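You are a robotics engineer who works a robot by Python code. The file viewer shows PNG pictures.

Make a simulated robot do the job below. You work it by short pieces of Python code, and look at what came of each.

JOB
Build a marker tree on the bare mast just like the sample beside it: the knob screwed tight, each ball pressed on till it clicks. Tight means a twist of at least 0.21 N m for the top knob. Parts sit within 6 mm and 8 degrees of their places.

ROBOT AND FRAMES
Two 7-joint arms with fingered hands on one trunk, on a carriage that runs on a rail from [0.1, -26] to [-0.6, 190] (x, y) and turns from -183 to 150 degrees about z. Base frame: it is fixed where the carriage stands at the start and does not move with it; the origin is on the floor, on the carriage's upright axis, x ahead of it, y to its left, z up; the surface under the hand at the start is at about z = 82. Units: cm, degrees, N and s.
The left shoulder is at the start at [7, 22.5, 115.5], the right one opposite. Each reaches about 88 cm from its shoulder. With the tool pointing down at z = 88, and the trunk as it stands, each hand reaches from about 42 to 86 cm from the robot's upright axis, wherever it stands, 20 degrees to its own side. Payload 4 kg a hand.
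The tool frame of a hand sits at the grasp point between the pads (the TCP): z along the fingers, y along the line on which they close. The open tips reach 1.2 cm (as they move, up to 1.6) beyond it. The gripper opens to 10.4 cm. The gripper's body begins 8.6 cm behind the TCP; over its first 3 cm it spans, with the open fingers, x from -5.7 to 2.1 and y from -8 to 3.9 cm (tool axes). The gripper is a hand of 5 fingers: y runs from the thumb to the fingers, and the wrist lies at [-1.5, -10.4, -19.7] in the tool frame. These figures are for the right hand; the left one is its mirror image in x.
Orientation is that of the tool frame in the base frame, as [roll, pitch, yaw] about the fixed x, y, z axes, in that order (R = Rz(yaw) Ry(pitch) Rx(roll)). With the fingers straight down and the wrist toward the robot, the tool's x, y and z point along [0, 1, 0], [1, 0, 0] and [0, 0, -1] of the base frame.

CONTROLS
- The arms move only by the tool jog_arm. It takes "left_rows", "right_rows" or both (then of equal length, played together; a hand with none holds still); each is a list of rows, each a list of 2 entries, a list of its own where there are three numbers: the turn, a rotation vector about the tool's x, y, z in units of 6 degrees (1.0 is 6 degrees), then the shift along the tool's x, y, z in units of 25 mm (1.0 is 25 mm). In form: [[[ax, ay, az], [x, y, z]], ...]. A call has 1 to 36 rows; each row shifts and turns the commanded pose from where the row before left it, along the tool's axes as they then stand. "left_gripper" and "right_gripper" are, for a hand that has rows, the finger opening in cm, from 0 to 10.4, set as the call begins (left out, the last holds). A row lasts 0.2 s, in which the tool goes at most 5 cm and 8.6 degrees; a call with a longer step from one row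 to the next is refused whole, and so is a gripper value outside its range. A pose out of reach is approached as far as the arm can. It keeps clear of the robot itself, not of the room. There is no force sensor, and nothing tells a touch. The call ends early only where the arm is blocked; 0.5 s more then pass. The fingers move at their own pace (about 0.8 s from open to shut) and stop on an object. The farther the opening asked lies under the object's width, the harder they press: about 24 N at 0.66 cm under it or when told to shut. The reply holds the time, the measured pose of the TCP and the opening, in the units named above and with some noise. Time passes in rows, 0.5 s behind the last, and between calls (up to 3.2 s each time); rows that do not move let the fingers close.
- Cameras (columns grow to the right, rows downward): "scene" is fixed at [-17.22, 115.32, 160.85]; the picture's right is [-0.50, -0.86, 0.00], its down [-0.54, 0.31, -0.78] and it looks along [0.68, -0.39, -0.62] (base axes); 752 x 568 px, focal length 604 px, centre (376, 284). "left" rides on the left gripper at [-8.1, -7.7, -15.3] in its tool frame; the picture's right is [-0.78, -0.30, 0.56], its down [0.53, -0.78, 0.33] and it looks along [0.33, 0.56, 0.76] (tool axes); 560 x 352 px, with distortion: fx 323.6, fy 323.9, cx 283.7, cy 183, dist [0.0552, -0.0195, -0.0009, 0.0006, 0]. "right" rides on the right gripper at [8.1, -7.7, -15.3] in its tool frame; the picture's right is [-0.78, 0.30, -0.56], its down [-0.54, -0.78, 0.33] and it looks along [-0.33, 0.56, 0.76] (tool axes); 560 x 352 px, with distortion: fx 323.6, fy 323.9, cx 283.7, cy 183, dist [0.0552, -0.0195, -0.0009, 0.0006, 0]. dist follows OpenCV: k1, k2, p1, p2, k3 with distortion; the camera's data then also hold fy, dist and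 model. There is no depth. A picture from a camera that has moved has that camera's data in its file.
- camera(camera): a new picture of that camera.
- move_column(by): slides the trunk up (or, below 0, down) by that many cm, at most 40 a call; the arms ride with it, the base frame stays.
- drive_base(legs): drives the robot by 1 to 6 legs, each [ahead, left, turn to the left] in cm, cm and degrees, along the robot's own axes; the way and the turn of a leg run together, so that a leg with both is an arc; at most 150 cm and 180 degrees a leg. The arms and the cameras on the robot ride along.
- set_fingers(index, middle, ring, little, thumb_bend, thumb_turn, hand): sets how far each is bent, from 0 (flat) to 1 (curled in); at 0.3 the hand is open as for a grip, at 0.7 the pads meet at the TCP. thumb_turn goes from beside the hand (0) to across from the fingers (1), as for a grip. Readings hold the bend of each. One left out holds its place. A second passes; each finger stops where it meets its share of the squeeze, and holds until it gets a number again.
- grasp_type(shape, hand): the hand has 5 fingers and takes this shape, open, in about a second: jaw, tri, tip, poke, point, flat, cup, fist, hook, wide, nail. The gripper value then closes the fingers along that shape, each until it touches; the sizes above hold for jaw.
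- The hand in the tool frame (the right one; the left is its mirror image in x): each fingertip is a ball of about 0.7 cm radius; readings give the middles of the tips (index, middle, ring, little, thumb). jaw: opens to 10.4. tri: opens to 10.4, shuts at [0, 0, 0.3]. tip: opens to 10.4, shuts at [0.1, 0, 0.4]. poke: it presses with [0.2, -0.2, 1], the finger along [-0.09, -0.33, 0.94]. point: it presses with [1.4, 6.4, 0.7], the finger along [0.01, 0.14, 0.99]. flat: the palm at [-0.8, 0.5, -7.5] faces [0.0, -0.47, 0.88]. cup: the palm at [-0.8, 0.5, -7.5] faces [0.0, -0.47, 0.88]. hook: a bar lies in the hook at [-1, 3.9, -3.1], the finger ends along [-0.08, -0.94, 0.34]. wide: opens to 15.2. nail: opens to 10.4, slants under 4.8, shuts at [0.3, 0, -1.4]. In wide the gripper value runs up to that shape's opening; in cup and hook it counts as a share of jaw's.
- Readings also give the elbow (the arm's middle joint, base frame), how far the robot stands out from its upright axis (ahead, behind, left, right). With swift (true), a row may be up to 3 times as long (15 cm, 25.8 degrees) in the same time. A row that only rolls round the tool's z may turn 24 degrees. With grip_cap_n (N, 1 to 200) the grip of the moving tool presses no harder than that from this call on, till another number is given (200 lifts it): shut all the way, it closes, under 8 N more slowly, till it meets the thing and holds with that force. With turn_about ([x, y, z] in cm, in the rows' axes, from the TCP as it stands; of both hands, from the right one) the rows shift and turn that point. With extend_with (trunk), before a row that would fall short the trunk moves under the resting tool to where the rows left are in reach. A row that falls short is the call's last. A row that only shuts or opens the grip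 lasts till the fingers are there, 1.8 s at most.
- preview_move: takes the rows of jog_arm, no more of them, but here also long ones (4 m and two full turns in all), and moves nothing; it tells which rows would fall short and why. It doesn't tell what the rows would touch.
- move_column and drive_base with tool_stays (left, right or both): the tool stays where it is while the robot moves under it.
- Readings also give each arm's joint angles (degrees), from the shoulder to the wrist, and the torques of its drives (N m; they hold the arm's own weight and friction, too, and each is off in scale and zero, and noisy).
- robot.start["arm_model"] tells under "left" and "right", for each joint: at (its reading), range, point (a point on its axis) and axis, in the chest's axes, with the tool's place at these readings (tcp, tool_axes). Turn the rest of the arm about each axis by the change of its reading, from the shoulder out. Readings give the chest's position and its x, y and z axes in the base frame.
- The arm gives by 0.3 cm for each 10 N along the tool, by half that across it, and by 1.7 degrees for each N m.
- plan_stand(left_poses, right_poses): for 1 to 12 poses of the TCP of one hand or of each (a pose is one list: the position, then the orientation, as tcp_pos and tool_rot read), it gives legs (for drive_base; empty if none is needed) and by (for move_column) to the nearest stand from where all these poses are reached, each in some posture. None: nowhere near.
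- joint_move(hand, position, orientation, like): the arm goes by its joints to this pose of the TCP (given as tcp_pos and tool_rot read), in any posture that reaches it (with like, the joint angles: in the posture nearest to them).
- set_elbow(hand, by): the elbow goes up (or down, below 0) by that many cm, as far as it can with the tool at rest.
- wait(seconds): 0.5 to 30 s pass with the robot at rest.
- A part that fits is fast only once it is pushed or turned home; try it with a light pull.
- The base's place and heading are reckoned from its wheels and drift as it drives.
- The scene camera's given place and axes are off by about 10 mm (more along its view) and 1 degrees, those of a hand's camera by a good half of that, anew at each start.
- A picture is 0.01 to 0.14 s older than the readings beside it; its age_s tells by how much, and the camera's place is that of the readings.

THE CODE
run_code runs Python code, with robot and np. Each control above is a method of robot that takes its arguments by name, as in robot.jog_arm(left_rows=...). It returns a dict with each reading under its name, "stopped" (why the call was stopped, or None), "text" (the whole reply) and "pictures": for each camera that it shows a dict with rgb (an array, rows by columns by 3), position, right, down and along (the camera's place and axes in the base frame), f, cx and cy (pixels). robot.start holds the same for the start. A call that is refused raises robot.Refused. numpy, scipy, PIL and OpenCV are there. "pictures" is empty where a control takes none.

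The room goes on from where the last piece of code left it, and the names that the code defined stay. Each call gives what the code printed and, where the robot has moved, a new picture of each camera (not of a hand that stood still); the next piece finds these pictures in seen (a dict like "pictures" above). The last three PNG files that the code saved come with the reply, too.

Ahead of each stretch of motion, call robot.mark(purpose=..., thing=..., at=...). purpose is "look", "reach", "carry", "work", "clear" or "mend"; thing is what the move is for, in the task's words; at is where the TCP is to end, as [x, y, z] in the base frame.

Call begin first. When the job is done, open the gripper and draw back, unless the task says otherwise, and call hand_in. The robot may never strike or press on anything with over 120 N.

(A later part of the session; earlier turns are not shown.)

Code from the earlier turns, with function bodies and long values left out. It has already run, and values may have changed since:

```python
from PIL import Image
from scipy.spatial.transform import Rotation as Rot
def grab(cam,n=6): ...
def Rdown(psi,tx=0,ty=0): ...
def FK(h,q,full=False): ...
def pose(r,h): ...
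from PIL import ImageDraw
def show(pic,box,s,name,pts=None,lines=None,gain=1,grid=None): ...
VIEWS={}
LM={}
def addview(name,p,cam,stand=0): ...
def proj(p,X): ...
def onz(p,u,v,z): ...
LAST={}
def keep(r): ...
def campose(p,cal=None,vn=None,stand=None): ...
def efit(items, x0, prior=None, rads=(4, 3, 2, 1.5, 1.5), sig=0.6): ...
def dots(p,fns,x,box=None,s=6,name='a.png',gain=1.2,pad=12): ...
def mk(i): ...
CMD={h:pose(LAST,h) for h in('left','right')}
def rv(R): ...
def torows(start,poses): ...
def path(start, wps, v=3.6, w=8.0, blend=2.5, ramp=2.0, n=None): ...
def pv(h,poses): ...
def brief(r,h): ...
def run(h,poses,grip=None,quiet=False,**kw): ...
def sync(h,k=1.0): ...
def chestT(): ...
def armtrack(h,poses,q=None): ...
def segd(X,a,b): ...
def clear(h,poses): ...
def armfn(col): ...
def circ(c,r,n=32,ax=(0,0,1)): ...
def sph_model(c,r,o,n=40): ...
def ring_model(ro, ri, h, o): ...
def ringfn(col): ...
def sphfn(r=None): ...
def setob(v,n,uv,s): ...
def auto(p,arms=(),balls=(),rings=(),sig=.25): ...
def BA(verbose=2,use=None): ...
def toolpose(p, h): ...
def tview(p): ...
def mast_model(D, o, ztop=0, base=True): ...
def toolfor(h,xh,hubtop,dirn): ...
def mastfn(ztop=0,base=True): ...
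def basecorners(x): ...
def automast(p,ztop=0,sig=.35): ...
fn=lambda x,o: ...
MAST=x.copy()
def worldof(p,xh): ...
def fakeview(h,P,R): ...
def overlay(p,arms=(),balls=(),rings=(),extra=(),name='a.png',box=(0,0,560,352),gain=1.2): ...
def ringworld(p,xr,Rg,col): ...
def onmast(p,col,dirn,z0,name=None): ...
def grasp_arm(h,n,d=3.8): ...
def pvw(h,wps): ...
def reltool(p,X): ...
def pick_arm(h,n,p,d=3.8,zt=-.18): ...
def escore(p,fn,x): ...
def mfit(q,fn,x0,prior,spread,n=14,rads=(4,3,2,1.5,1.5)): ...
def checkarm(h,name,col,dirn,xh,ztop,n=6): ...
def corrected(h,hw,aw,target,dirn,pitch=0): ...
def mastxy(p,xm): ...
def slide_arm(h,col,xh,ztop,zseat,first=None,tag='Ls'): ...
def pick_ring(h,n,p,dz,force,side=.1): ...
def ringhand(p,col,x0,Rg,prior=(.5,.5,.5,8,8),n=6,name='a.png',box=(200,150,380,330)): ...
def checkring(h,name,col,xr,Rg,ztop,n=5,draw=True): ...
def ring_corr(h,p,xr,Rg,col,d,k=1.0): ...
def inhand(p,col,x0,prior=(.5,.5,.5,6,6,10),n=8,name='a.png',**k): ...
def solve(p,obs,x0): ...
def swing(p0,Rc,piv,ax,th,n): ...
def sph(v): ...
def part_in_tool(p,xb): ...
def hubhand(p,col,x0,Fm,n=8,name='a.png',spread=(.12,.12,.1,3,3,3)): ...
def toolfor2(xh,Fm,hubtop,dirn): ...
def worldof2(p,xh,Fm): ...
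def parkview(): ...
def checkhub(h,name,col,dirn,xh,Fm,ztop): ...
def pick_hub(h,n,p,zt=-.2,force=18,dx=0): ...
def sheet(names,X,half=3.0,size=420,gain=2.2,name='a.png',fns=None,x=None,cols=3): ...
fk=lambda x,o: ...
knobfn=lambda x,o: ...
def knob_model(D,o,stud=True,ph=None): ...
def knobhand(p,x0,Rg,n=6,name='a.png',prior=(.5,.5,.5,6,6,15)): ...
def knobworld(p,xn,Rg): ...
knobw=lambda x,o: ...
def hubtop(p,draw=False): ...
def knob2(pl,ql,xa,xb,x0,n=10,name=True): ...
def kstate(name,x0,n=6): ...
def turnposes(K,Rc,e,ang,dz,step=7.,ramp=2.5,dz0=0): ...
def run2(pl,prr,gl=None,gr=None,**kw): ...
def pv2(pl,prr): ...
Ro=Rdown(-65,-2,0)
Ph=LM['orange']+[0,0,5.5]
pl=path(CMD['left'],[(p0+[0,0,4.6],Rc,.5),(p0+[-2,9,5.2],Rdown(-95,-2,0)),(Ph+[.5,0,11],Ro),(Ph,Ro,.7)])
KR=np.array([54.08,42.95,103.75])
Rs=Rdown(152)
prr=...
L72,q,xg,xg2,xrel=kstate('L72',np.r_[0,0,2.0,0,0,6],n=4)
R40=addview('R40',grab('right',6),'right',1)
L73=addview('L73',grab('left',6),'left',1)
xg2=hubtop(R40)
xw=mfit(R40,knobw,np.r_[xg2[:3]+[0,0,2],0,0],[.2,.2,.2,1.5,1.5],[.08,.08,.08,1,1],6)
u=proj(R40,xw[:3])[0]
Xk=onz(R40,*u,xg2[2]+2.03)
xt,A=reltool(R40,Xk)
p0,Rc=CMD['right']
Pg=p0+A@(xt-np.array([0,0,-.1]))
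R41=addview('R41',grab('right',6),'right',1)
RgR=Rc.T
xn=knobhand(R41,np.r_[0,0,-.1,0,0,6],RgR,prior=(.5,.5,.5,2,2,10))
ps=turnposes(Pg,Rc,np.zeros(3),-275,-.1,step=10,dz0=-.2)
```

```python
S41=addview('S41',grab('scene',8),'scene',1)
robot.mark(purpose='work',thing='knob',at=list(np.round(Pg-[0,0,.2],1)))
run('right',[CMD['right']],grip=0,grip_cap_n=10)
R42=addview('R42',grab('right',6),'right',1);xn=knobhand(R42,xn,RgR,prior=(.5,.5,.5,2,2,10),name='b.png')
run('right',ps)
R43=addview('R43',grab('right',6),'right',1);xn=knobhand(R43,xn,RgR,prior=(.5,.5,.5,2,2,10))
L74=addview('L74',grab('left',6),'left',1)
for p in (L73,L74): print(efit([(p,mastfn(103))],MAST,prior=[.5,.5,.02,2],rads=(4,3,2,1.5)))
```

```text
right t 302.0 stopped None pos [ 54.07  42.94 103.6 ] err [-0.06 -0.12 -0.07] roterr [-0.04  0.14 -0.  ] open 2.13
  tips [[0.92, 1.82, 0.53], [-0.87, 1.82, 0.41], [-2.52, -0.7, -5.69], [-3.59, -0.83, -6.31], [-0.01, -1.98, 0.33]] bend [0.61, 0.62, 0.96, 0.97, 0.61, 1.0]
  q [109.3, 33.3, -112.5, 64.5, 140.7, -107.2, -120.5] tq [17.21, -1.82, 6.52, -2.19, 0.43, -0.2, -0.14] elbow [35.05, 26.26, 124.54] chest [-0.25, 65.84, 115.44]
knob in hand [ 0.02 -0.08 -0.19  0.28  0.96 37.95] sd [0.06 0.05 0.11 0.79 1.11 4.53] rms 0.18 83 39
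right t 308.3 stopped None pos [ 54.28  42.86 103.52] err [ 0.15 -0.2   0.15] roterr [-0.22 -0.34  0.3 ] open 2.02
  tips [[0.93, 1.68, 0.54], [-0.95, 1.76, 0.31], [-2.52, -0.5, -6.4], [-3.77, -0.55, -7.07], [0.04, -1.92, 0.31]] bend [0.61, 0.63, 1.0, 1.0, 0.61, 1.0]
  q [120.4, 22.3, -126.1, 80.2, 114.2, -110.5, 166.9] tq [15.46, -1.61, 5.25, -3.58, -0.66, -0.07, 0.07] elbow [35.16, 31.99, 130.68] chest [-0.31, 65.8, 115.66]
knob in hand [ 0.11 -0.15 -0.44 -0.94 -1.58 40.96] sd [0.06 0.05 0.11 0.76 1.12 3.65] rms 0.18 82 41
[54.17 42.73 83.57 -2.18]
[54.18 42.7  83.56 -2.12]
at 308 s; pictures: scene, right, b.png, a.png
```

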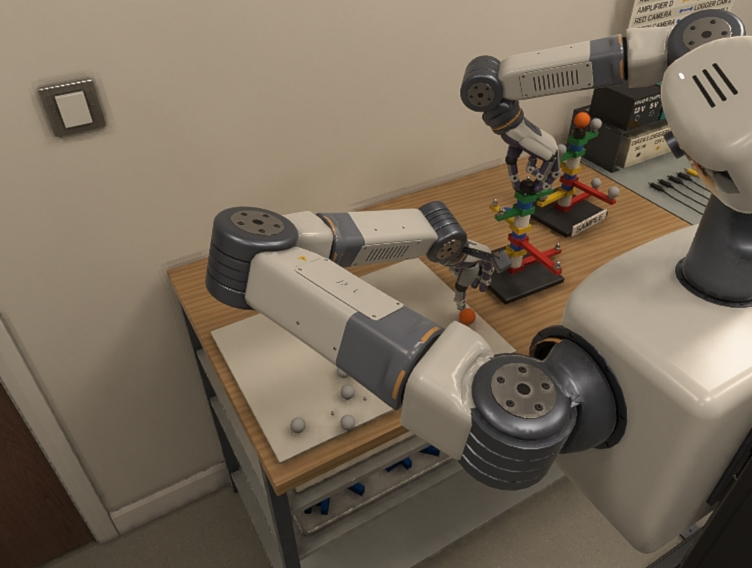

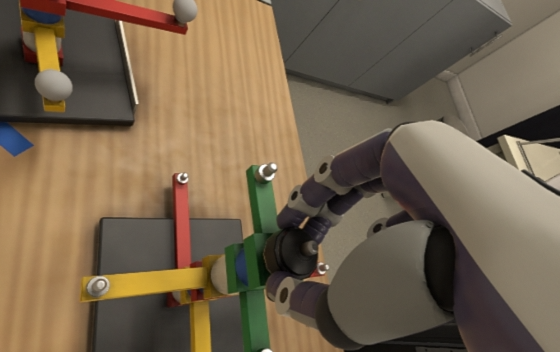

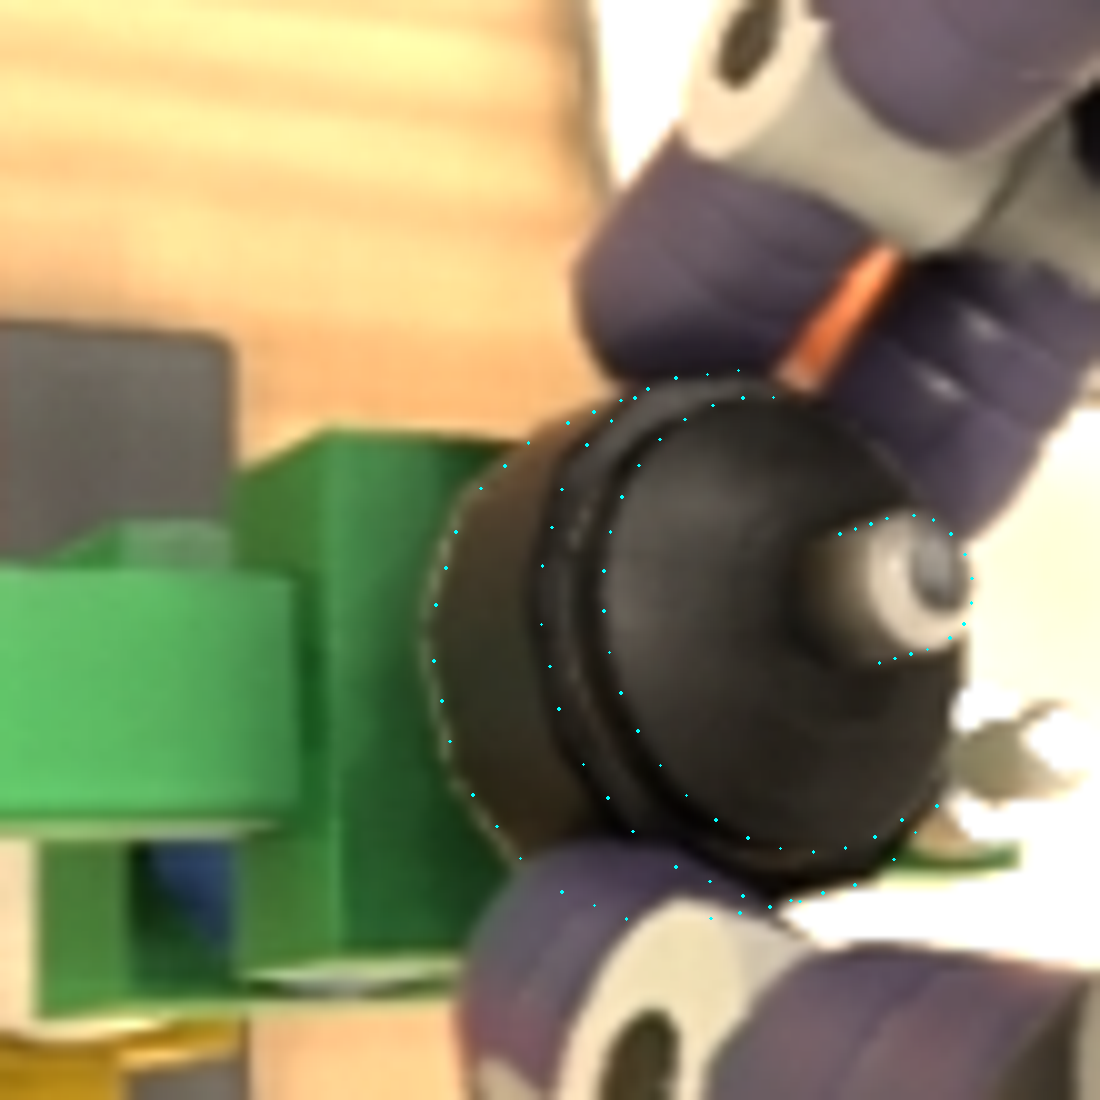

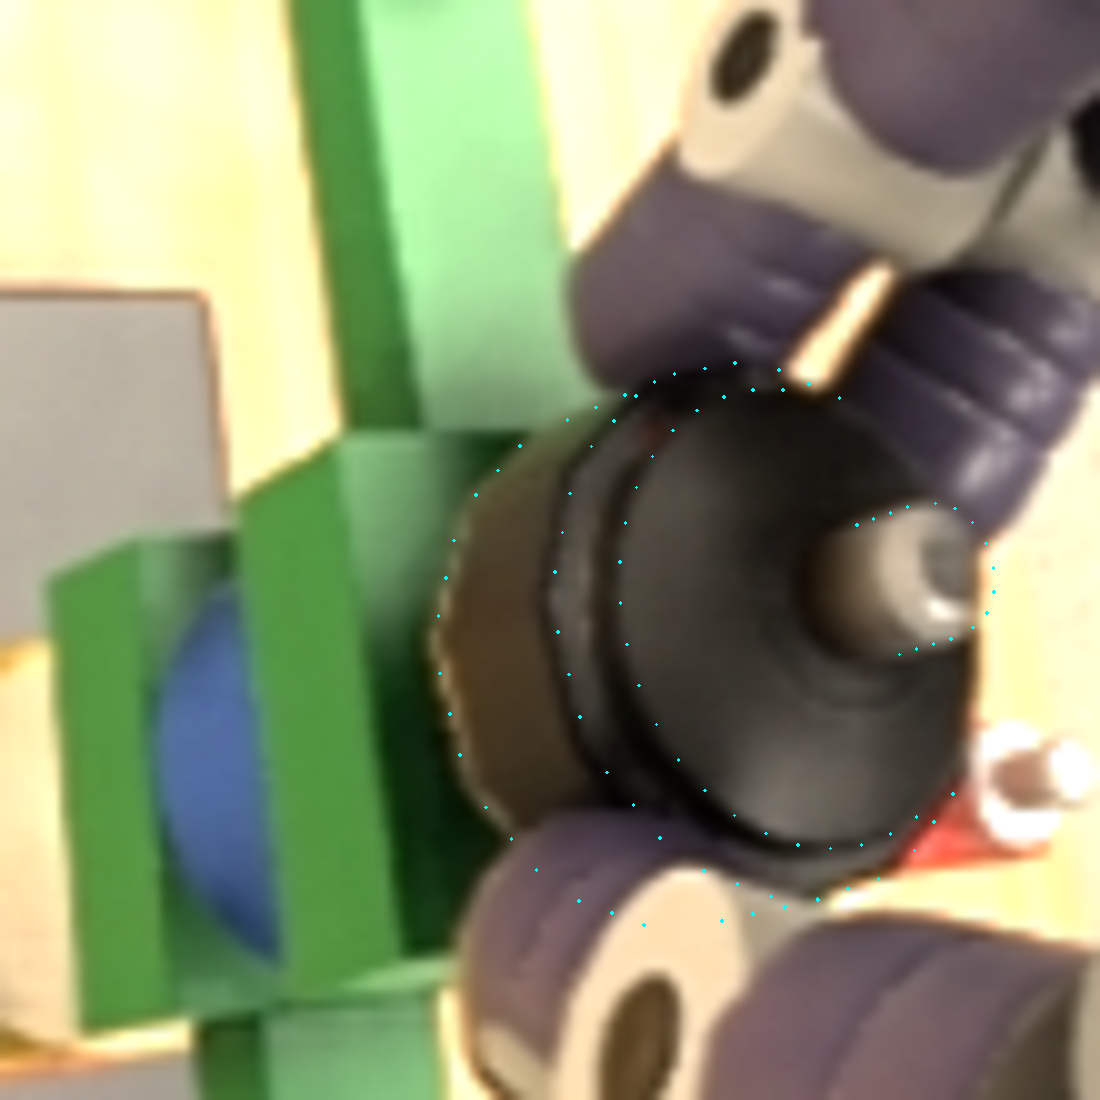

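```python
K0=Pg.copy();Rs=Rc.copy()
def windback(z,step=15):
    p0,Rc=CMD['right'];ang=(rv(Rs@Rc.T)[2])%360
    run('right',[CMD['right']],grip=4.2,quiet=True)
    run('right',turnposes(p0,Rc,np.zeros(3),ang,z-p0[2],step=step))
windback(103.55)
R44=addview('R44',grab('right',8),'right',1)
def patchshift(a,b,box,up=8,rad=6):
    import cv2
    f=lambda p,bx:cv2.resize(np.float32(p['rgb'][bx[1]:bx[3],bx[0]:bx[2]]),None,fx=up,fy=up,interpolation=cv2.INTER_CUBIC)
    T=f(a,box);I=f(b,(box[0]-rad,box[1]-rad,box[2]+rad,box[3]+rad))
    m=cv2.matchTemplate(np.sqrt(np.abs(I)),np.sqrt(np.abs(T)),cv2.TM_CCOEFF_NORMED);_,s,_,l=cv2.minMaxLoc(m);return np.array(l)/up-rad,round(s,3)
def ksink(a,b):
    s1=patchshift(a,b,(300,238,320,258));s2=patchshift(a,b,(240,228,258,290));s3=patchshift(a,b,(290,236,318,280))
    print('stud',s1,'knob',s3,'hub',s2,'rel px',s1[0]-s2[0],s3[0]-s2[0])
ksink(R41,R44)
X=np.array([54.2,42.95,104.5]);print('px per cm down',proj(R44,X-[0,0,.1])[0]*10-proj(R44,X)[0]*10)
a=show(R41,(225,205,335,300),6,None,gain=1.8);b=show(R44,(225,205,335,300),6,None,gain=1.8)
im=Image.new('RGB',(660,1140));im.paste(a,(0,0));im.paste(b,(0,570));im.save('a.png')
```

```text
right t 314.4 stopped None pos [ 54.28  42.9  103.59] err [ 0.15 -0.16  0.04] roterr [0.27 0.08 0.  ] open 4.19
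  tips [[0.93, 2.72, 0.4], [-0.95, 2.79, 0.52], [-2.52, -0.68, -5.6], [-3.55, -0.8, -6.2], [0.16, -2.92, 0.27]] bend [0.54, 0.54, 0.95, 0.96, 0.54, 1.0]
  q [103.2, 34.5, -100.6, 63.9, 133.8, -111.0, -116.5] tq [16.96, -2.01, 7.05, -1.29, 0.66, -0.35, -0.13] elbow [35.43, 25.54, 121.62] chest [-0.26, 65.8, 115.47]
stud (array([-1.25, -0.5 ]), 0.99) knob (array([-1.12, -0.38]), 0.982) hub (array([-0.25, -0.62]), 0.983) rel px [-1.    0.12] [-0.88  0.25]
px per cm down [-11.14   3.57]
at 314 s; pictures: scene, right, a.png
```

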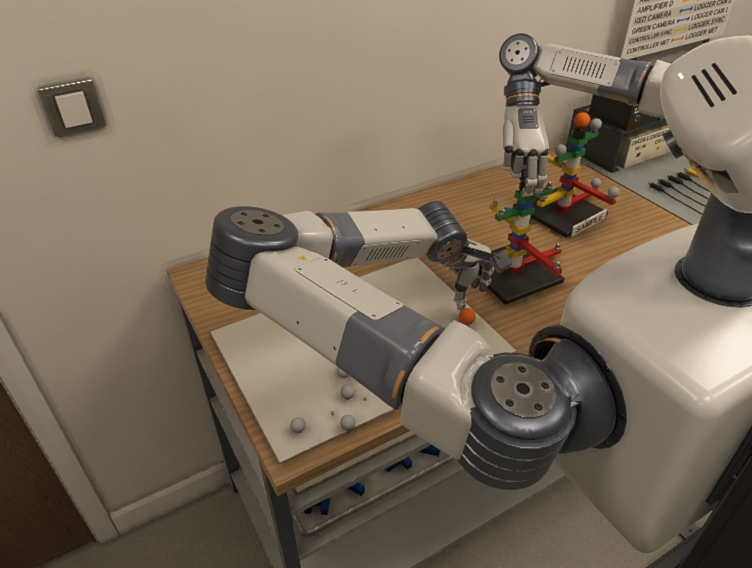

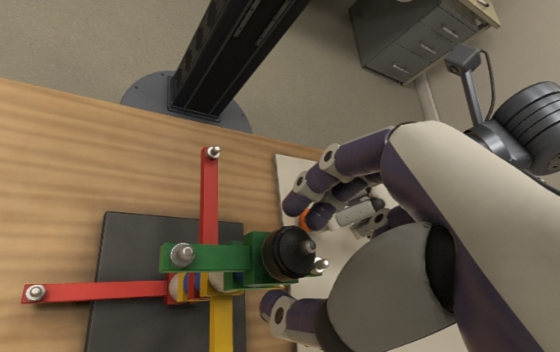

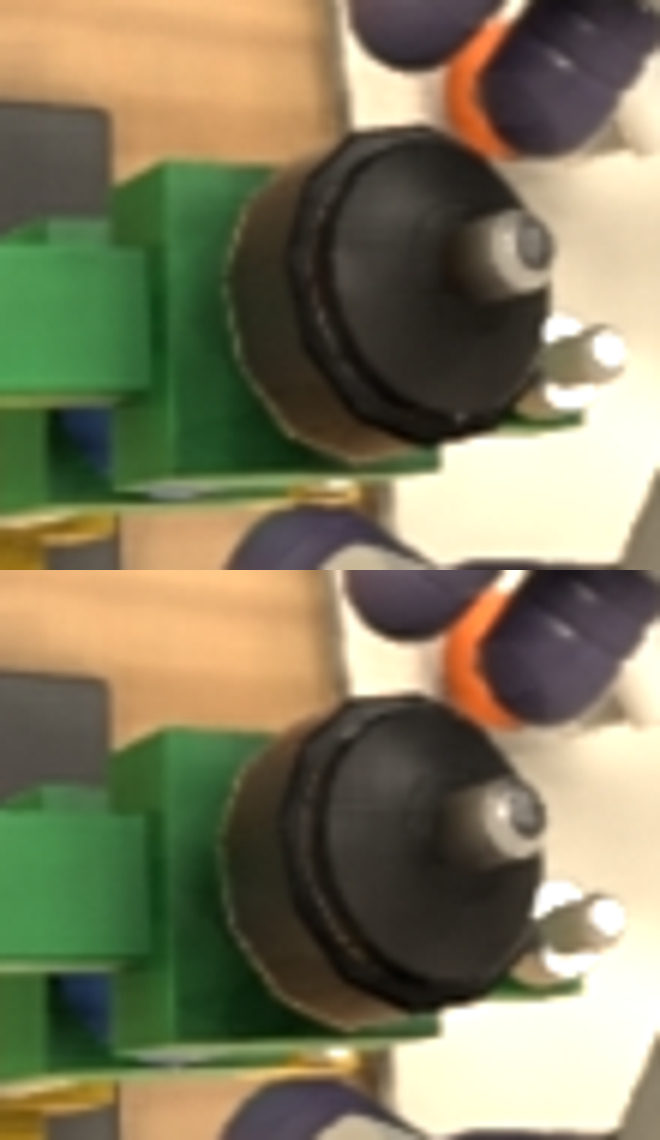

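```python
def tqavg(h,n=6):
    a=[];b=[]
    for i in range(n):
        r=robot.camera(camera='scene');a.append(r[h+'_joint torques']);b.append(rv(pose(r,h)[1]@CMD[h][1].T))
    return np.mean(a,0),np.std(a,0),np.mean(b,0)
def stroke(ang=-275,cap=10,step=11):
    run('right',[CMD['right']],grip=0,grip_cap_n=cap,quiet=True)
    p0,Rc=CMD['right']
    ps=turnposes(p0,Rc,np.zeros(3),ang,.125*ang/360,step=step,dz0=-.1)
    run('right',ps)
zc=103.55;prev=R44
for k in range(2):
    stroke()
    print('tq',tqavg('right',4))
    p=addview('Re%d'%len(VIEWS),grab('right',5),'right',1);xn=knobhand(p,xn,RgR,prior=(.5,.5,.5,2,2,10),name=None,n=4)
    zc-=.095
    windback(zc)
    p=addview('Rs%d'%len(VIEWS),grab('right',8),'right',1);ksink(R41,p)
    l=grab('left',4);l.update(cam='left',stand=1);print('base',efit([(l,mastfn(103))],MAST,prior=[.5,.5,.02,2],rads=(4,3,2,1.5)))
show(p,(225,205,335,300),8,'a.png',gain=1.8)
```

```text
right t 321.8 stopped None pos [ 54.23  42.87 103.58] err [ 0.1  -0.19  0.23] roterr [-0.11 -0.17 -0.1 ] open 2.09
  tips [[0.9, 1.66, 0.46], [-0.81, 1.7, 0.33], [-2.51, -0.57, -6.53], [-3.72, -0.59, -7.05], [0.03, -1.92, 0.27]] bend [0.62, 0.63, 1.0, 1.0, 0.61, 1.0]
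  q [121.5, 21.5, -127.9, 80.1, 115.8, -109.6, 166.3] tq [16.95, -1.1, 5.94, -4.14, -0.42, -0.26, -0.05] elbow [34.9, 32.12, 131.08] chest [-0.24, 65.77, 115.38]
Traceback (most recent call last):
  File "code135", line 14, in <module>
    print('tq',tqavg('right',4))
               ~~~~~^^^^^^^^^^^
  File "code135", line 4, in tqavg
    r=robot.camera(camera='scene');a.append(r[h+'_joint torques']);b.append(rv(pose(r,h)[1]@CMD[h][1].T))
                                            ~^^^^^^^^^^^^^^^^^^^^
KeyError: 'right_joint torques'
at 322 s; pictures: scene, right
```

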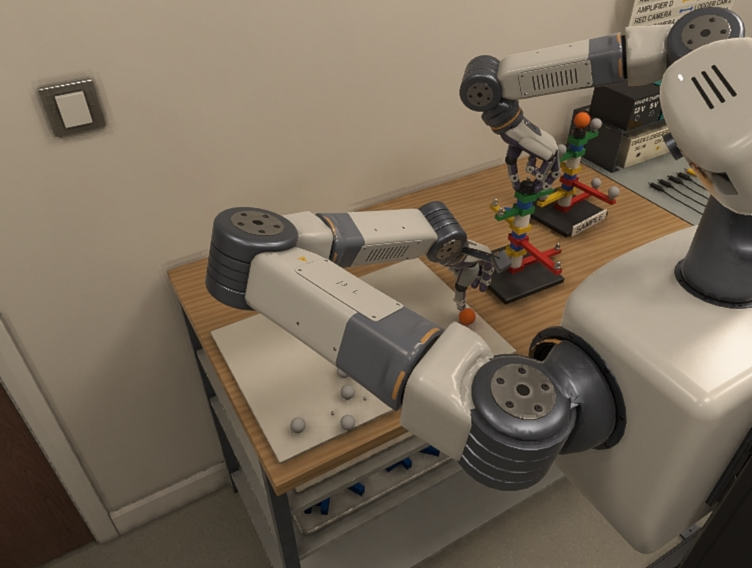

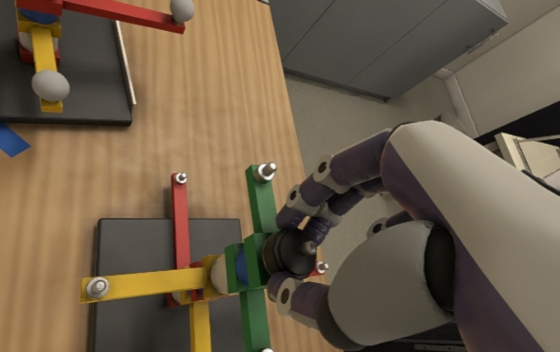

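```python
def basefit(h='left'):
    l=grab(h,4);l.update(cam=h,stand=1);x=efit([(l,mastfn(103))],MAST,prior=[.5,.5,.02,2],rads=(4,3,2,1.5));print('base',x);return x
def endcheck():
    global xn
    p=addview('Re%d'%len(VIEWS),grab('right',5),'right',1);xn=knobhand(p,xn,RgR,prior=(.5,.5,.5,2,2,10),name=None,n=4);return p
endcheck();zc-=.095;windback(zc)
p=addview('Rs%d'%len(VIEWS),grab('right',8),'right',1);ksink(R41,p);basefit()
stroke();endcheck();zc-=.095;windback(zc)
p=addview('Rs%d'%len(VIEWS),grab('right',8),'right',1);ksink(R41,p);basefit()
show(p,(225,205,335,300),8,'a.png',gain=1.8)
```

```text
knob in hand [ 0.15 -0.17 -0.35 -1.35 -2.03 41.89] sd [0.05 0.04 0.09 0.69 1.   3.47] rms 0.23 84 38
right t 327.7 stopped None pos [ 54.07  42.97 103.63] err [-0.06 -0.09  0.17] roterr [ 0.27 -0.14  0.1 ] open 4.32
  tips [[0.85, 2.84, 0.4], [-0.78, 2.73, 0.39], [-2.46, -0.72, -5.57], [-3.68, -0.77, -6.23], [-0.05, -2.81, 0.31]] bend [0.54, 0.54, 0.95, 0.96, 0.53, 1.0]
  q [104.1, 34.6, -102.3, 64.5, 134.8, -110.2, -117.0] tq [17.44, -2.33, 6.89, -1.39, 0.48, -0.38, -0.08] elbow [35.13, 25.39, 122.1] chest [-0.22, 65.72, 115.64]
stud (array([-3.5 ,  1.12]), 0.985) knob (array([-3.25,  0.88]), 0.951) hub (array([-1.  ,  0.25]), 0.974) rel px [-2.5   0.88] [-2.25  0.62]
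base [54.04 42.73 83.48 -2.23]
right t 335.1 stopped None pos [ 54.09  42.91 103.57] err [-0.04 -0.15  0.31] roterr [ 0.2  -0.25 -0.1 ] open 2.34
  tips [[0.91, 1.87, 0.33], [-0.78, 1.66, 0.42], [-2.5, -0.42, -6.59], [-3.63, -0.52, -7.07], [-0.01, -1.86, 0.36]] bend [0.61, 0.63, 1.0, 1.0, 0.61, 1.0]
  q [120.7, 22.2, -126.3, 80.2, 114.9, -110.2, 167.0] tq [17.19, -0.42, 4.59, -4.04, -1.02, -0.35, 0.1] elbow [35.22, 31.75, 130.81] chest [-0.28, 65.78, 115.5]
knob in hand [ 0.2  -0.03 -0.1  -1.48 -2.13 44.71] sd [0.05 0.04 0.09 0.72 0.93 3.05] rms 0.19 83 42
right t 341.3 stopped None pos [ 54.19  43.06 103.79] err [0.06 0.   0.43] roterr [ 0.01  0.22 -0.1 ] open 4.26
  tips [[0.85, 2.78, 0.43], [-0.93, 2.83, 0.4], [-2.48, -0.72, -5.48], [-3.7, -0.79, -6.24], [0.04, -2.86, 0.35]] bend [0.54, 0.54, 0.95, 0.96, 0.54, 1.0]
  q [103.7, 34.5, -101.6, 64.1, 134.5, -110.8, -116.5] tq [17.42, -1.39, 6.47, -1.17, 0.54, -0.25, -0.05] elbow [35.1, 25.72, 121.98] chest [-0.11, 65.75, 115.51]
stud (array([-5.25,  1.25]), 0.982) knob (array([-4.88,  1.  ]), 0.939) hub (array([-1.  ,  0.38]), 0.971) rel px [-4.25  0.88] [-3.88  0.62]
base [54.03 42.77 83.55 -2.24]
at 341 s; pictures: scene, right, a.png
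```

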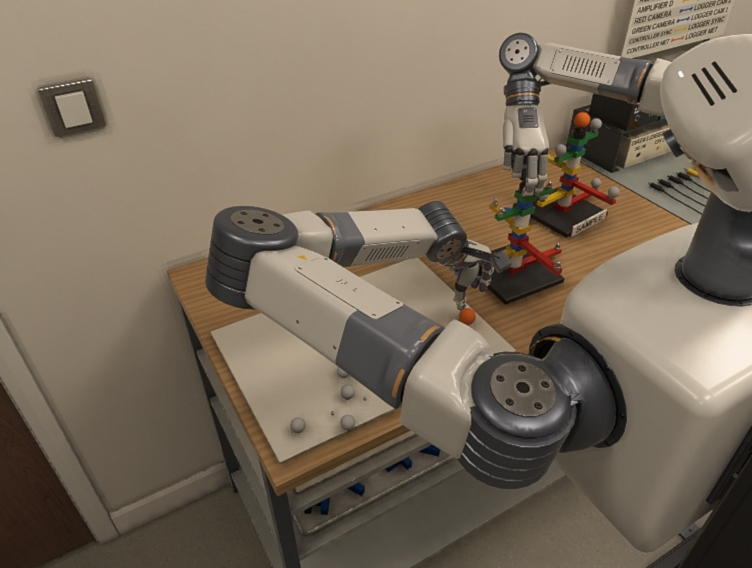

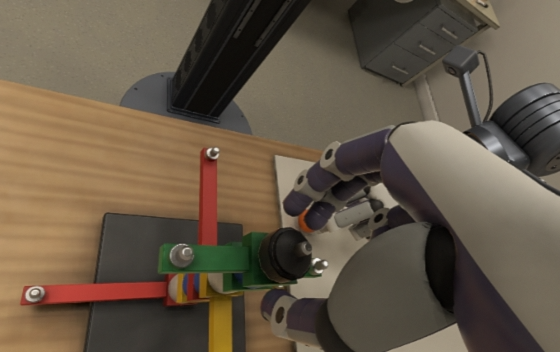

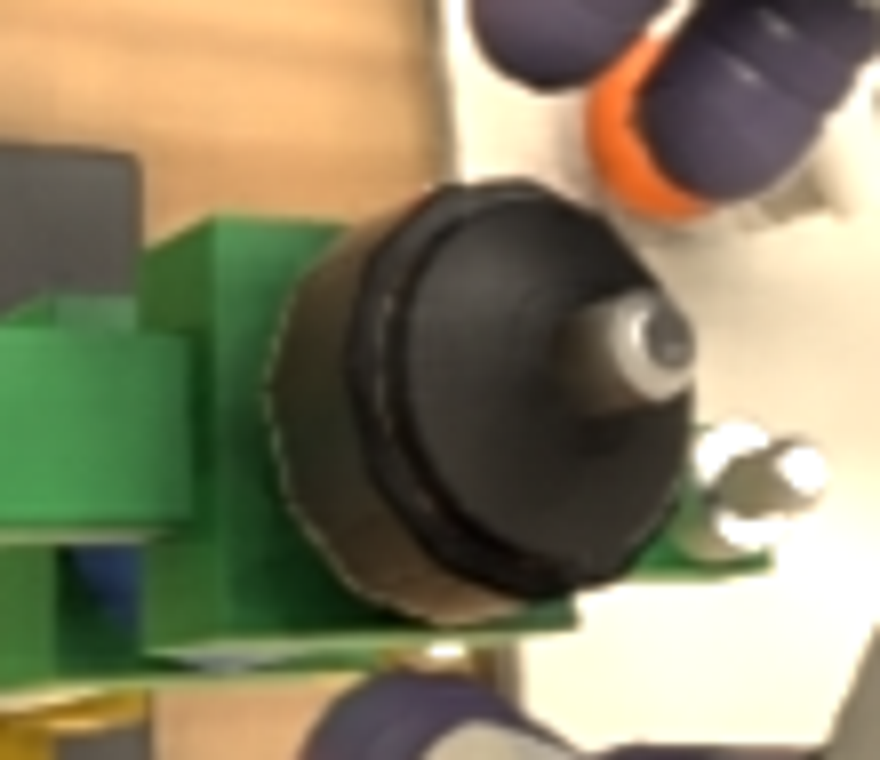

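```python
p,R=pose(LAST,'right');CMD['right']=(np.r_[CMD['right'][0][:2],103.72],CMD['right'][1])
p0,Rc=CMD['right']
run('right',path(CMD['right'],[(p0-[0,0,.42],Rc,.1)]))
run('right',[CMD['right']],grip=0,grip_cap_n=16)
def Jac(h):
    c,C=chestT();p,T,pts,ax=FK(h,np.array(LAST[h+'_joint angles']),True)
    return np.r_[(np.cross(ax,p-pts)@C.T).T/100,(ax@C.T).T]
TQ=[]
def logtq(tag,h='right'):
    J=Jac(h);t=np.array(LAST[h+'_joint torques']);R=pose(LAST,h)[1]
    TQ.append((tag,np.array(LAST[h+'_joint angles']),t,J,rv(R@CMD[h][1].T)));print(tag,'tq',t,'dz-axis',J[5],'roterr',TQ[-1][4])
logtq('grip');endcheck()
p0,Rc=CMD['right']
run('right',turnposes(p0,Rc,np.zeros(3),-120,-.06,step=9));logtq('120');p=endcheck();basefit()
show(p,(225,205,335,300),8,'a.png',gain=1.8)
```

```text
right t 342.3 stopped None pos [ 54.18  42.92 103.41] err [ 0.05 -0.14  0.11] roterr [-0.08  0.27 -0.2 ] open 4.26
  tips [[0.85, 2.78, 0.43], [-0.93, 2.83, 0.4], [-2.48, -0.72, -5.48], [-3.7, -0.79, -6.24], [0.04, -2.86, 0.35]] bend [0.54, 0.54, 0.95, 0.96, 0.54, 1.0]
  q [103.4, 34.6, -101.6, 64.3, 134.2, -110.4, -116.5] tq [17.25, -1.23, 6.75, -1.2, 0.48, -0.21, -0.11] elbow [35.28, 25.64, 122.13] chest [-0.12, 65.74, 115.51]
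right t 343.7 stopped None pos [ 54.22  42.9  103.36] err [ 0.09 -0.16  0.06] roterr [-0.08  0.27 -0.3 ] open 2.41
  tips [[0.9, 1.92, 0.28], [-0.93, 1.66, 0.41], [-2.53, -0.72, -5.79], [-3.64, -0.82, -6.3], [-0.04, -1.93, 0.27]] bend [0.61, 0.62, 0.96, 0.97, 0.61, 1.0]
  q [103.3, 34.6, -101.6, 64.3, 134.2, -110.3, -116.5] tq [17.01, -1.99, 6.67, -1.16, 0.68, -0.43, -0.09] elbow [35.28, 25.64, 122.13] chest [-0.1, 65.72, 115.51]
grip tq [17.01 -1.99  6.67 -1.16  0.68 -0.43 -0.09] dz-axis [-0.   -0.97  0.19  0.98  0.02 -0.54 -0.8 ] roterr [-0.08  0.27 -0.3 ]
knob in hand [ 0.14 -0.12 -0.33 -0.98 -1.31 42.98] sd [0.06 0.05 0.1  0.66 1.1  3.91] rms 0.2 81 34
right t 347.4 stopped None pos [ 54.32  42.86 103.37] err [ 0.19 -0.2   0.13] roterr [0.22 0.02 0.1 ] open 2.13
  tips [[0.94, 1.76, 0.31], [-0.86, 1.57, 0.31], [-2.54, -0.41, -6.57], [-3.68, -0.49, -7.05], [-0.07, -1.85, 0.23]] bend [0.62, 0.64, 1.0, 1.0, 0.62, 1.0]
  q [126.6, 60.0, -122.6, 111.0, 95.9, -48.0, 17.6] tq [11.41, -6.95, 9.24, -1.39, 0.29, 1.37, 0.13] elbow [22.12, 14.6, 125.56] chest [-0.15, 65.66, 115.62]
120 tq [11.41 -6.95  9.24 -1.39  0.29  1.37  0.13] dz-axis [-0.   -0.8   0.3   0.95 -0.1   0.18 -0.8 ] roterr [0.22 0.02 0.1 ]
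knob in hand [ 0.08 -0.08 -0.32 -0.29  0.2  41.67] sd [0.05 0.04 0.09 0.65 0.87 3.08] rms 0.17 82 43
base [54.06 42.74 83.5  -2.13]
at 347 s; pictures: scene, right, a.png
```

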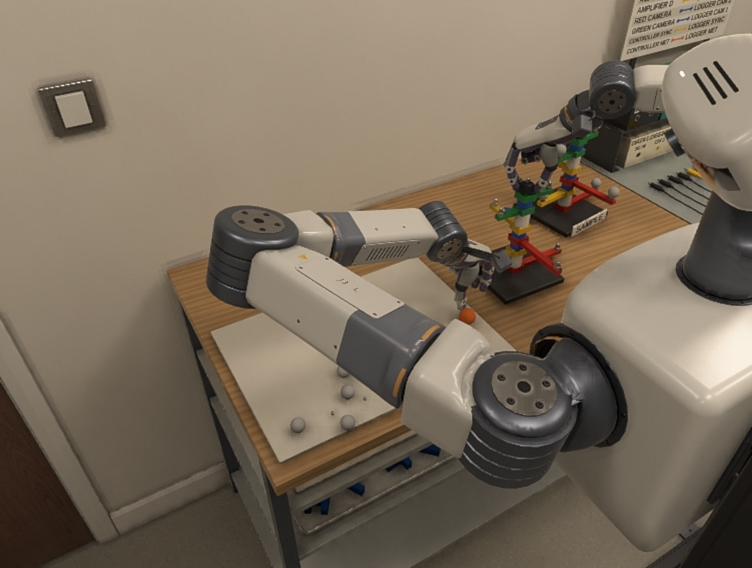

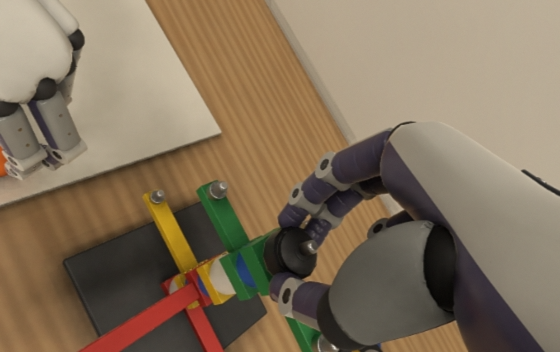

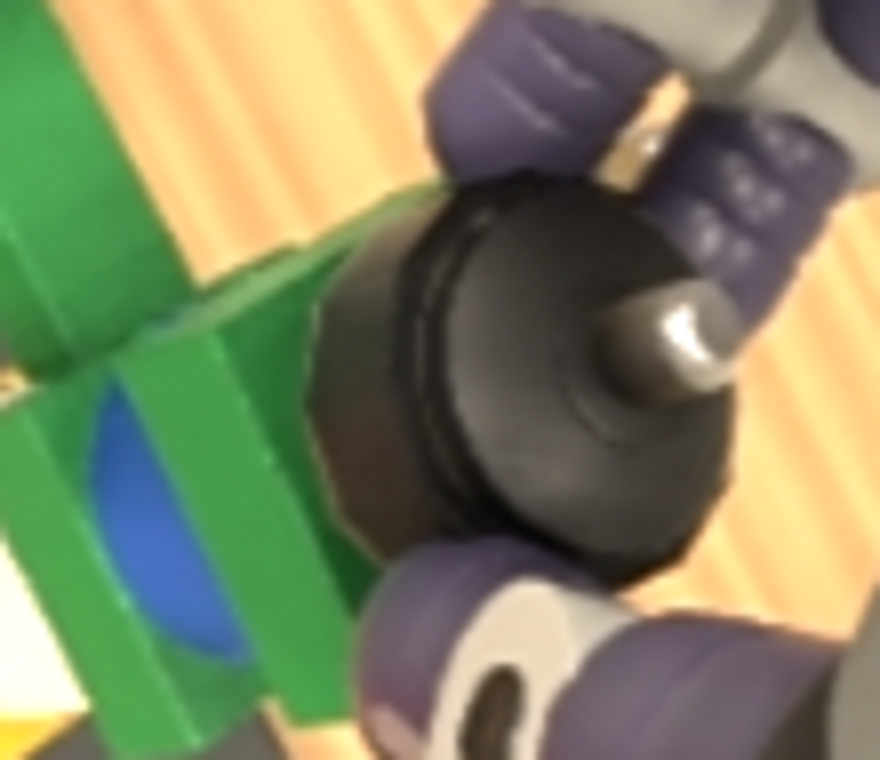

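```python
tot=120
for a in (50,50,50):
    p0,Rc=CMD['right']
    run('right',turnposes(p0,Rc,np.zeros(3),-a,-.025,step=8,ramp=1.5));tot+=a;logtq(str(tot));p=endcheck();b=basefit()
    if LAST['right_joint torques'][6]>.24 or abs(b[3]+2.2)>.7: break
show(p,(225,205,335,300),8,'a.png',gain=1.8)
```

```text
right t 349.2 stopped None pos [ 54.12  42.82 103.27] err [-0.01 -0.24  0.06] roterr [-0. -0.  0.] open 2.13
  tips [[0.76, 1.88, 0.32], [-0.86, 1.57, 0.31], [-2.54, -0.41, -6.57], [-3.68, -0.49, -7.05], [0.02, -1.88, 0.33]] bend [0.62, 0.64, 1.0, 1.0, 0.62, 1.0]
  q [128.9, 48.9, -123.8, 117.4, 72.8, -71.5, 87.4] tq [12.03, -6.37, 8.03, -2.16, -0.46, 1.24, 0.16] elbow [25.89, 18.72, 129.65] chest [-0.36, 65.7, 115.56]
170 tq [12.03 -6.37  8.03 -2.16 -0.46  1.24  0.16] dz-axis [-0.   -0.78  0.41  0.91 -0.22  0.6  -0.8 ] roterr [-0. -0.  0.]
knob in hand [ 0.18 -0.14 -0.44 -0.4  -0.35 45.73] sd [0.05 0.05 0.09 0.74 0.96 3.75] rms 0.25 83 39
base [54.08 42.69 83.47 -2.13]
right t 351.2 stopped None pos [ 53.91  42.86 103.27] err [-0.22 -0.2   0.08] roterr [ 0.22 -0.02  0.  ] open 2.11
  tips [[0.83, 1.75, 0.42], [-0.88, 1.62, 0.41], [-2.54, -0.41, -6.57], [-3.68, -0.49, -7.05], [0.02, -1.82, 0.32]] bend [0.62, 0.64, 1.0, 1.0, 0.62, 1.0]
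  q [125.9, 32.5, -123.6, 104.7, 88.1, -95.7, 130.1] tq [15.49, -2.64, 7.35, -3.57, -1.13, 0.11, 0.12] elbow [31.5, 26.17, 131.95] chest [-0.33, 65.72, 115.47]
220 tq [15.49 -2.64  7.35 -3.57 -1.13  0.11  0.12] dz-axis [-0.   -0.81  0.49  0.85 -0.3   0.46 -0.8 ] roterr [ 0.22 -0.02  0.  ]
knob in hand [ 0.23 -0.11 -0.43 -0.51 -2.42 43.74] sd [0.05 0.04 0.09 0.68 0.93 3.02] rms 0.19 81 43
base [54.03 42.76 83.55 -2.17]
right t 353.2 stopped None pos [ 54.1   43.06 103.39] err [-0.03  0.    0.23] roterr [-0.09  0.05  0.1 ] open 2.15
  tips [[0.83, 1.75, 0.42], [-0.88, 1.62, 0.41], [-2.54, -0.41, -6.57], [-3.68, -0.49, -7.05], [-0.11, -1.84, 0.3]] bend [0.61, 0.63, 1.0, 1.0, 0.62, 1.0]
  q [122.2, 21.6, -128.4, 82.2, 113.8, -108.0, 162.8] tq [17.85, -1.06, 5.44, -3.92, -0.9, -0.62, 0.06] elbow [34.61, 32.28, 131.48] chest [-0.16, 65.77, 115.46]
270 tq [17.85 -1.06  5.44 -3.92 -0.9  -0.62  0.06] dz-axis [ 0.   -0.85  0.5   0.78 -0.3   0.18 -0.8 ] roterr [-0.09  0.05  0.1 ]
knob in hand [ 0.21 -0.08 -0.43 -1.45 -2.84 45.87] sd [0.05 0.04 0.08 0.65 0.94 2.9 ] rms 0.15 82 42
base [54.05 42.74 83.55 -1.94]
at 353 s; pictures: scene, right, a.png
```

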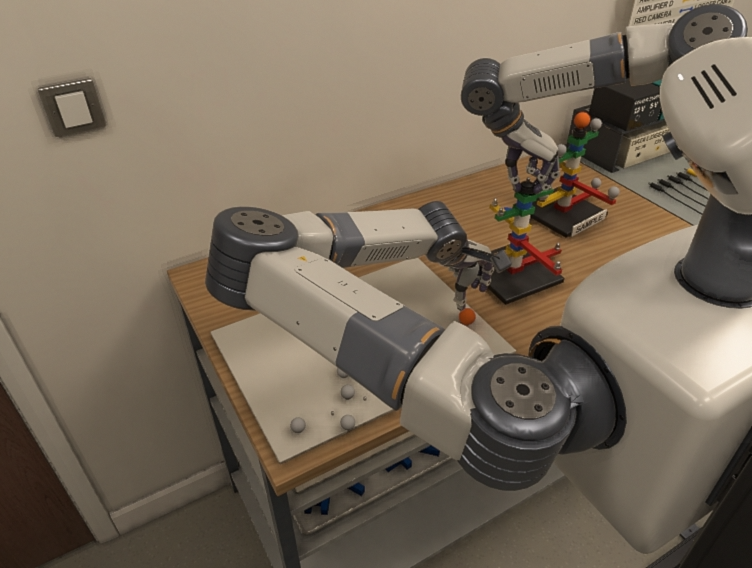

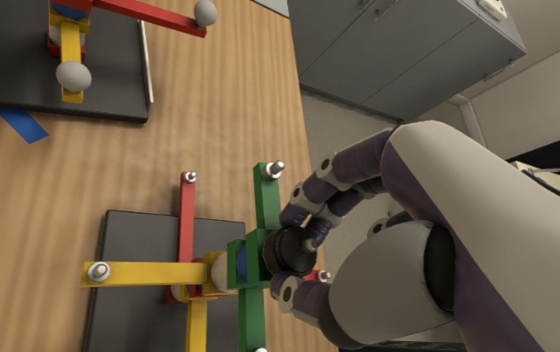

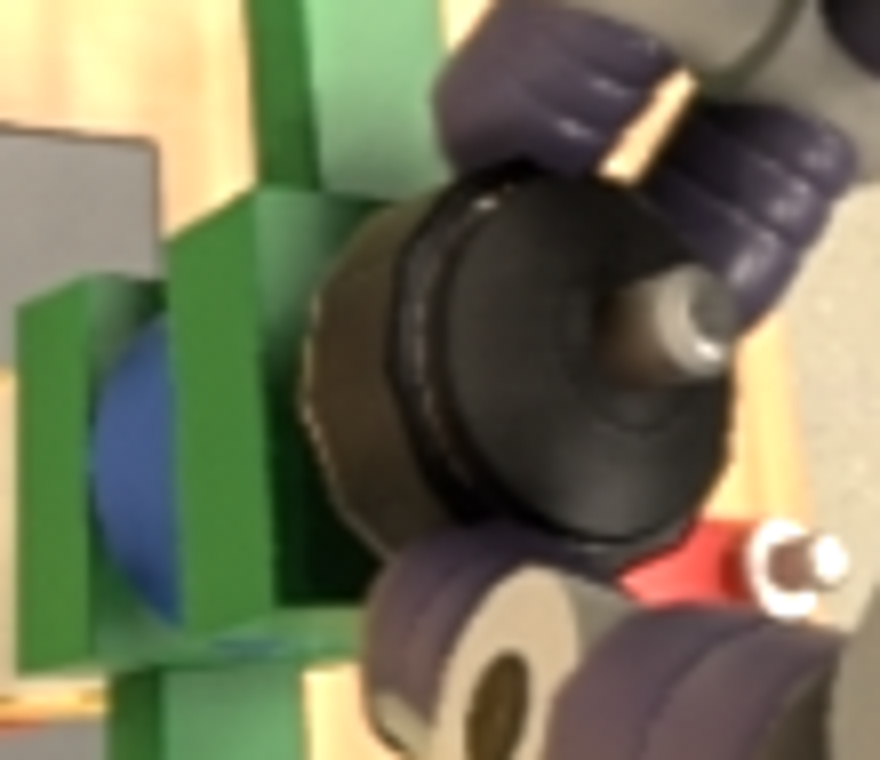

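```python
windback(103.18)
p=addview('Rs%d'%len(VIEWS),grab('right',8),'right',1);RS4=p
def ksink(a,b):
    s1=patchshift(a,b,(300,238,320,258),rad=10);s2=patchshift(a,b,(238,228,254,290),rad=8)
    print('stud',s1,'hub',s2,'rel px',s1[0]-s2[0],'cm',(s1[0]-s2[0])@np.array([-11.14,3.57])/(11.14**2+3.57**2))
ksink(R41,p);basefit();logtq('free')
show(p,(225,205,335,300),8,'a.png',gain=1.8)
S42=addview('S42',grab('scene',10),'scene',1)
a=show(S41,(495,150,605,230),6,None,gain=1.6);b=show(S42,(495,150,605,230),6,None,gain=1.6)
im=Image.new('RGB',(660,960));im.paste(a,(0,0));im.paste(b,(0,480));im.save('b.png')
```

```text
right t 359.3 stopped None pos [ 54.14  42.96 103.24] err [ 0.01 -0.1   0.06] roterr [ 0.09 -0.05  0.2 ] open 4.27
  tips [[0.81, 2.74, 0.48], [-0.93, 2.85, 0.41], [-2.45, -0.71, -5.46], [-3.64, -0.84, -6.16], [-0.01, -2.93, 0.28]] bend [0.54, 0.54, 0.95, 0.96, 0.53, 1.0]
  q [104.1, 34.5, -102.5, 64.4, 134.7, -110.1, -117.2] tq [18.05, -1.19, 6.82, -1.1, 0.53, -0.23, -0.02] elbow [35.2, 25.67, 122.47] chest [-0.14, 65.75, 115.48]
stud (array([-0.75, -0.25]), 0.987) hub (array([ 2.25, -0.88]), 0.95) rel px [-3.    0.62] cm 0.2605238062180066
base [54.04 42.76 83.54 -2.22]
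free tq [18.05 -1.19  6.82 -1.1   0.53 -0.23 -0.02] dz-axis [ 0.   -0.97  0.2   0.98  0.02 -0.54 -0.8 ] roterr [ 0.09 -0.05  0.2 ]
at 359 s; pictures: scene, right, a.png, b.png
```

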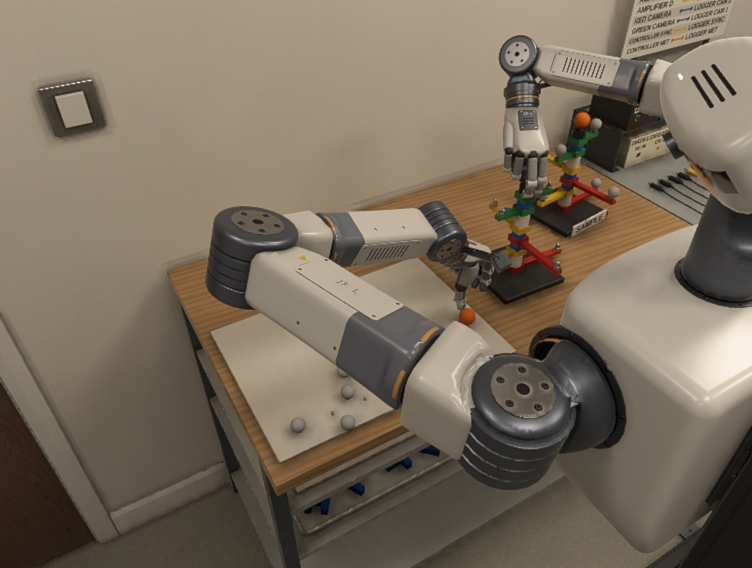

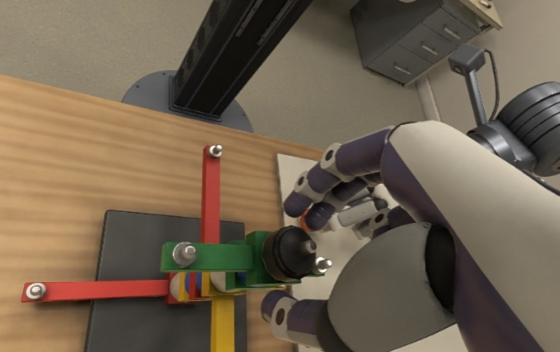

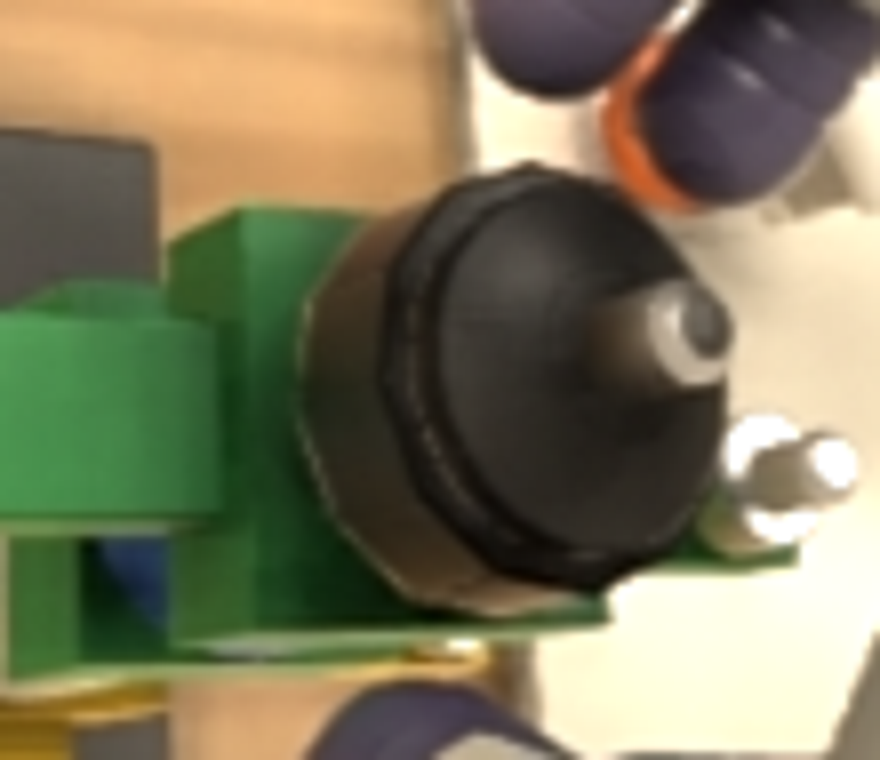

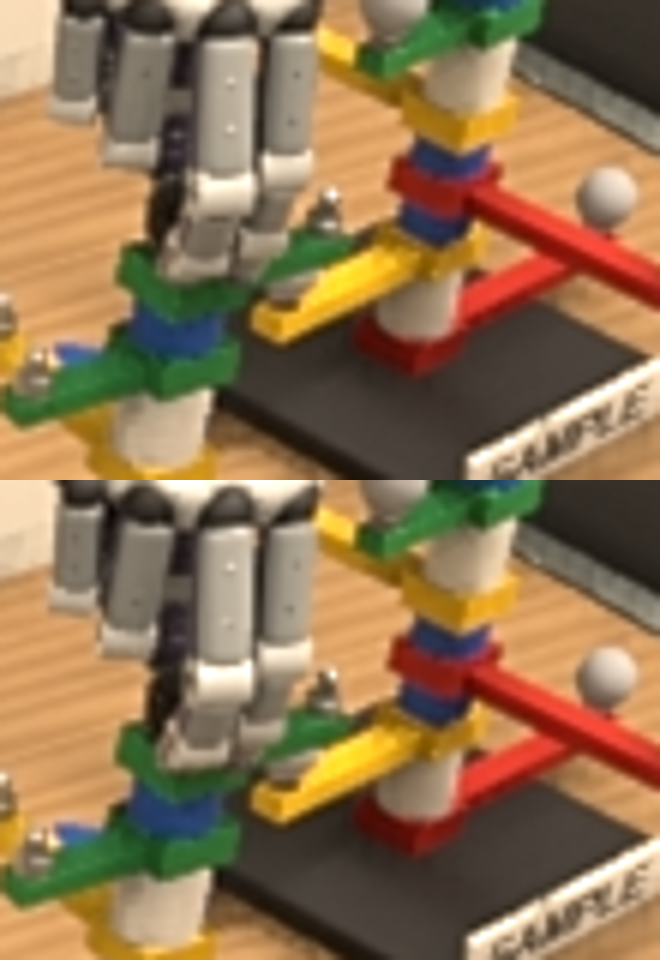

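```python
REFP=[((238,228,254,290),101.3),((165,238,200,275),101.8),((160,270,228,310),92.),((200,140,226,166),92.8),((22,280,52,306),85.6),((310,256,334,278),99.8)]
def ksink(a,b):
    rows=[];obs=[]
    for bx,z in REFP:
        c=np.array([(bx[0]+bx[2])/2,(bx[1]+bx[3])/2]);X=onz(a,*c,z);s,sc=patchshift(a,b,bx,rad=8)
        if sc<.9:continue
        o,R=campose(a);u0=proj(a,X)[0]
        Jx=[(proj(a,X+.05*e)[0]-u0)/.05 for e in np.eye(3)]+[(proj(a,o+Rot.from_rotvec(np.radians(.1)*e).apply(X-o))[0]-u0)/.1 for e in np.eye(3)]
        rows.append(np.array(Jx).T);obs.append(s)
    A=np.concatenate(rows+[np.diag([.1/.3]*3+[.1/.3]*3)]);y=np.concatenate(obs+[np.zeros(6)]);t=np.linalg.lstsq(A,y,rcond=None)[0]
    X=onz(a,313,247,105.1);o,R=campose(a);u0=proj(a,X)[0]
    Jx=np.array([(proj(a,X+.05*e)[0]-u0)/.05 for e in np.eye(3)]+[(proj(a,o+Rot.from_rotvec(np.radians(.1)*e).apply(X-o))[0]-u0)/.1 for e in np.eye(3)]).T
    s,sc=patchshift(a,b,(300,238,320,258),rad=10);e=s-Jx@t;dz=e@Jx[:,2]/(Jx[:,2]@Jx[:,2])
    print(b['name'],'scene shift',np.round(t,2),'res',np.round(np.std((A@t-y)[:-6]),2),'knob dz',round(dz,3),'side',np.round(e-dz*Jx[:,2],2));return dz
for n in ['R44']+[k for k in VIEWS if k.startswith('Rs1')]: ksink(R41,VIEWS[n])
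```

```text
R44 scene shift [-0.07  0.04 -0.01 -0.1  -0.13  0.07] res 0.12 knob dz -0.068 side [0.02 0.07]
Rs157 scene shift [ 0.06 -0.02  0.06 -0.16 -0.02  0.25] res 0.06 knob dz -0.236 side [0.04 0.12]
Rs159 scene shift [-0.1   0.03 -0.06 -0.13 -0.36  0.1 ] res 0.09 knob dz -0.333 side [0.09 0.29]
Rs165 scene shift [-0.01  0.01  0.29 -0.06  0.11 -0.22] res 0.07 knob dz -0.34 side [-0.18 -0.59]
at 359 s; pictures: none, as the robot has not moved
```

```python
ks=[k for k in VIEWS if k.startswith('Re1')];print(ks)
names=['R42','R43']+ks
im=Image.new('RGB',(1320,1320))
for i,n in enumerate(names[:9]):
    a=show(VIEWS[n],(256,218,324,286),440/68,None,gain=2.6);ImageDraw.Draw(a).text((5,5),n,fill=(255,0,255));im.paste(a,(440*(i%3),440*(i//3)))
im.save('a.png')
print([ (n,np.round(rv(Rot.from_euler('xyz',VIEWS[n]['r'].get('right_tool_rot',[0,0,0]),degrees=True).as_matrix()),1).tolist()) for n in names[:1]],VIEWS['R42']['r'].keys())
```

```text
['Re156', 'Re158', 'Re160', 'Re161', 'Re162', 'Re163', 'Re164']
[('R42', [0.0, 0.0, 0.0])] dict_keys(['stopped', 'taken'])
at 359 s; pictures: a.png
```

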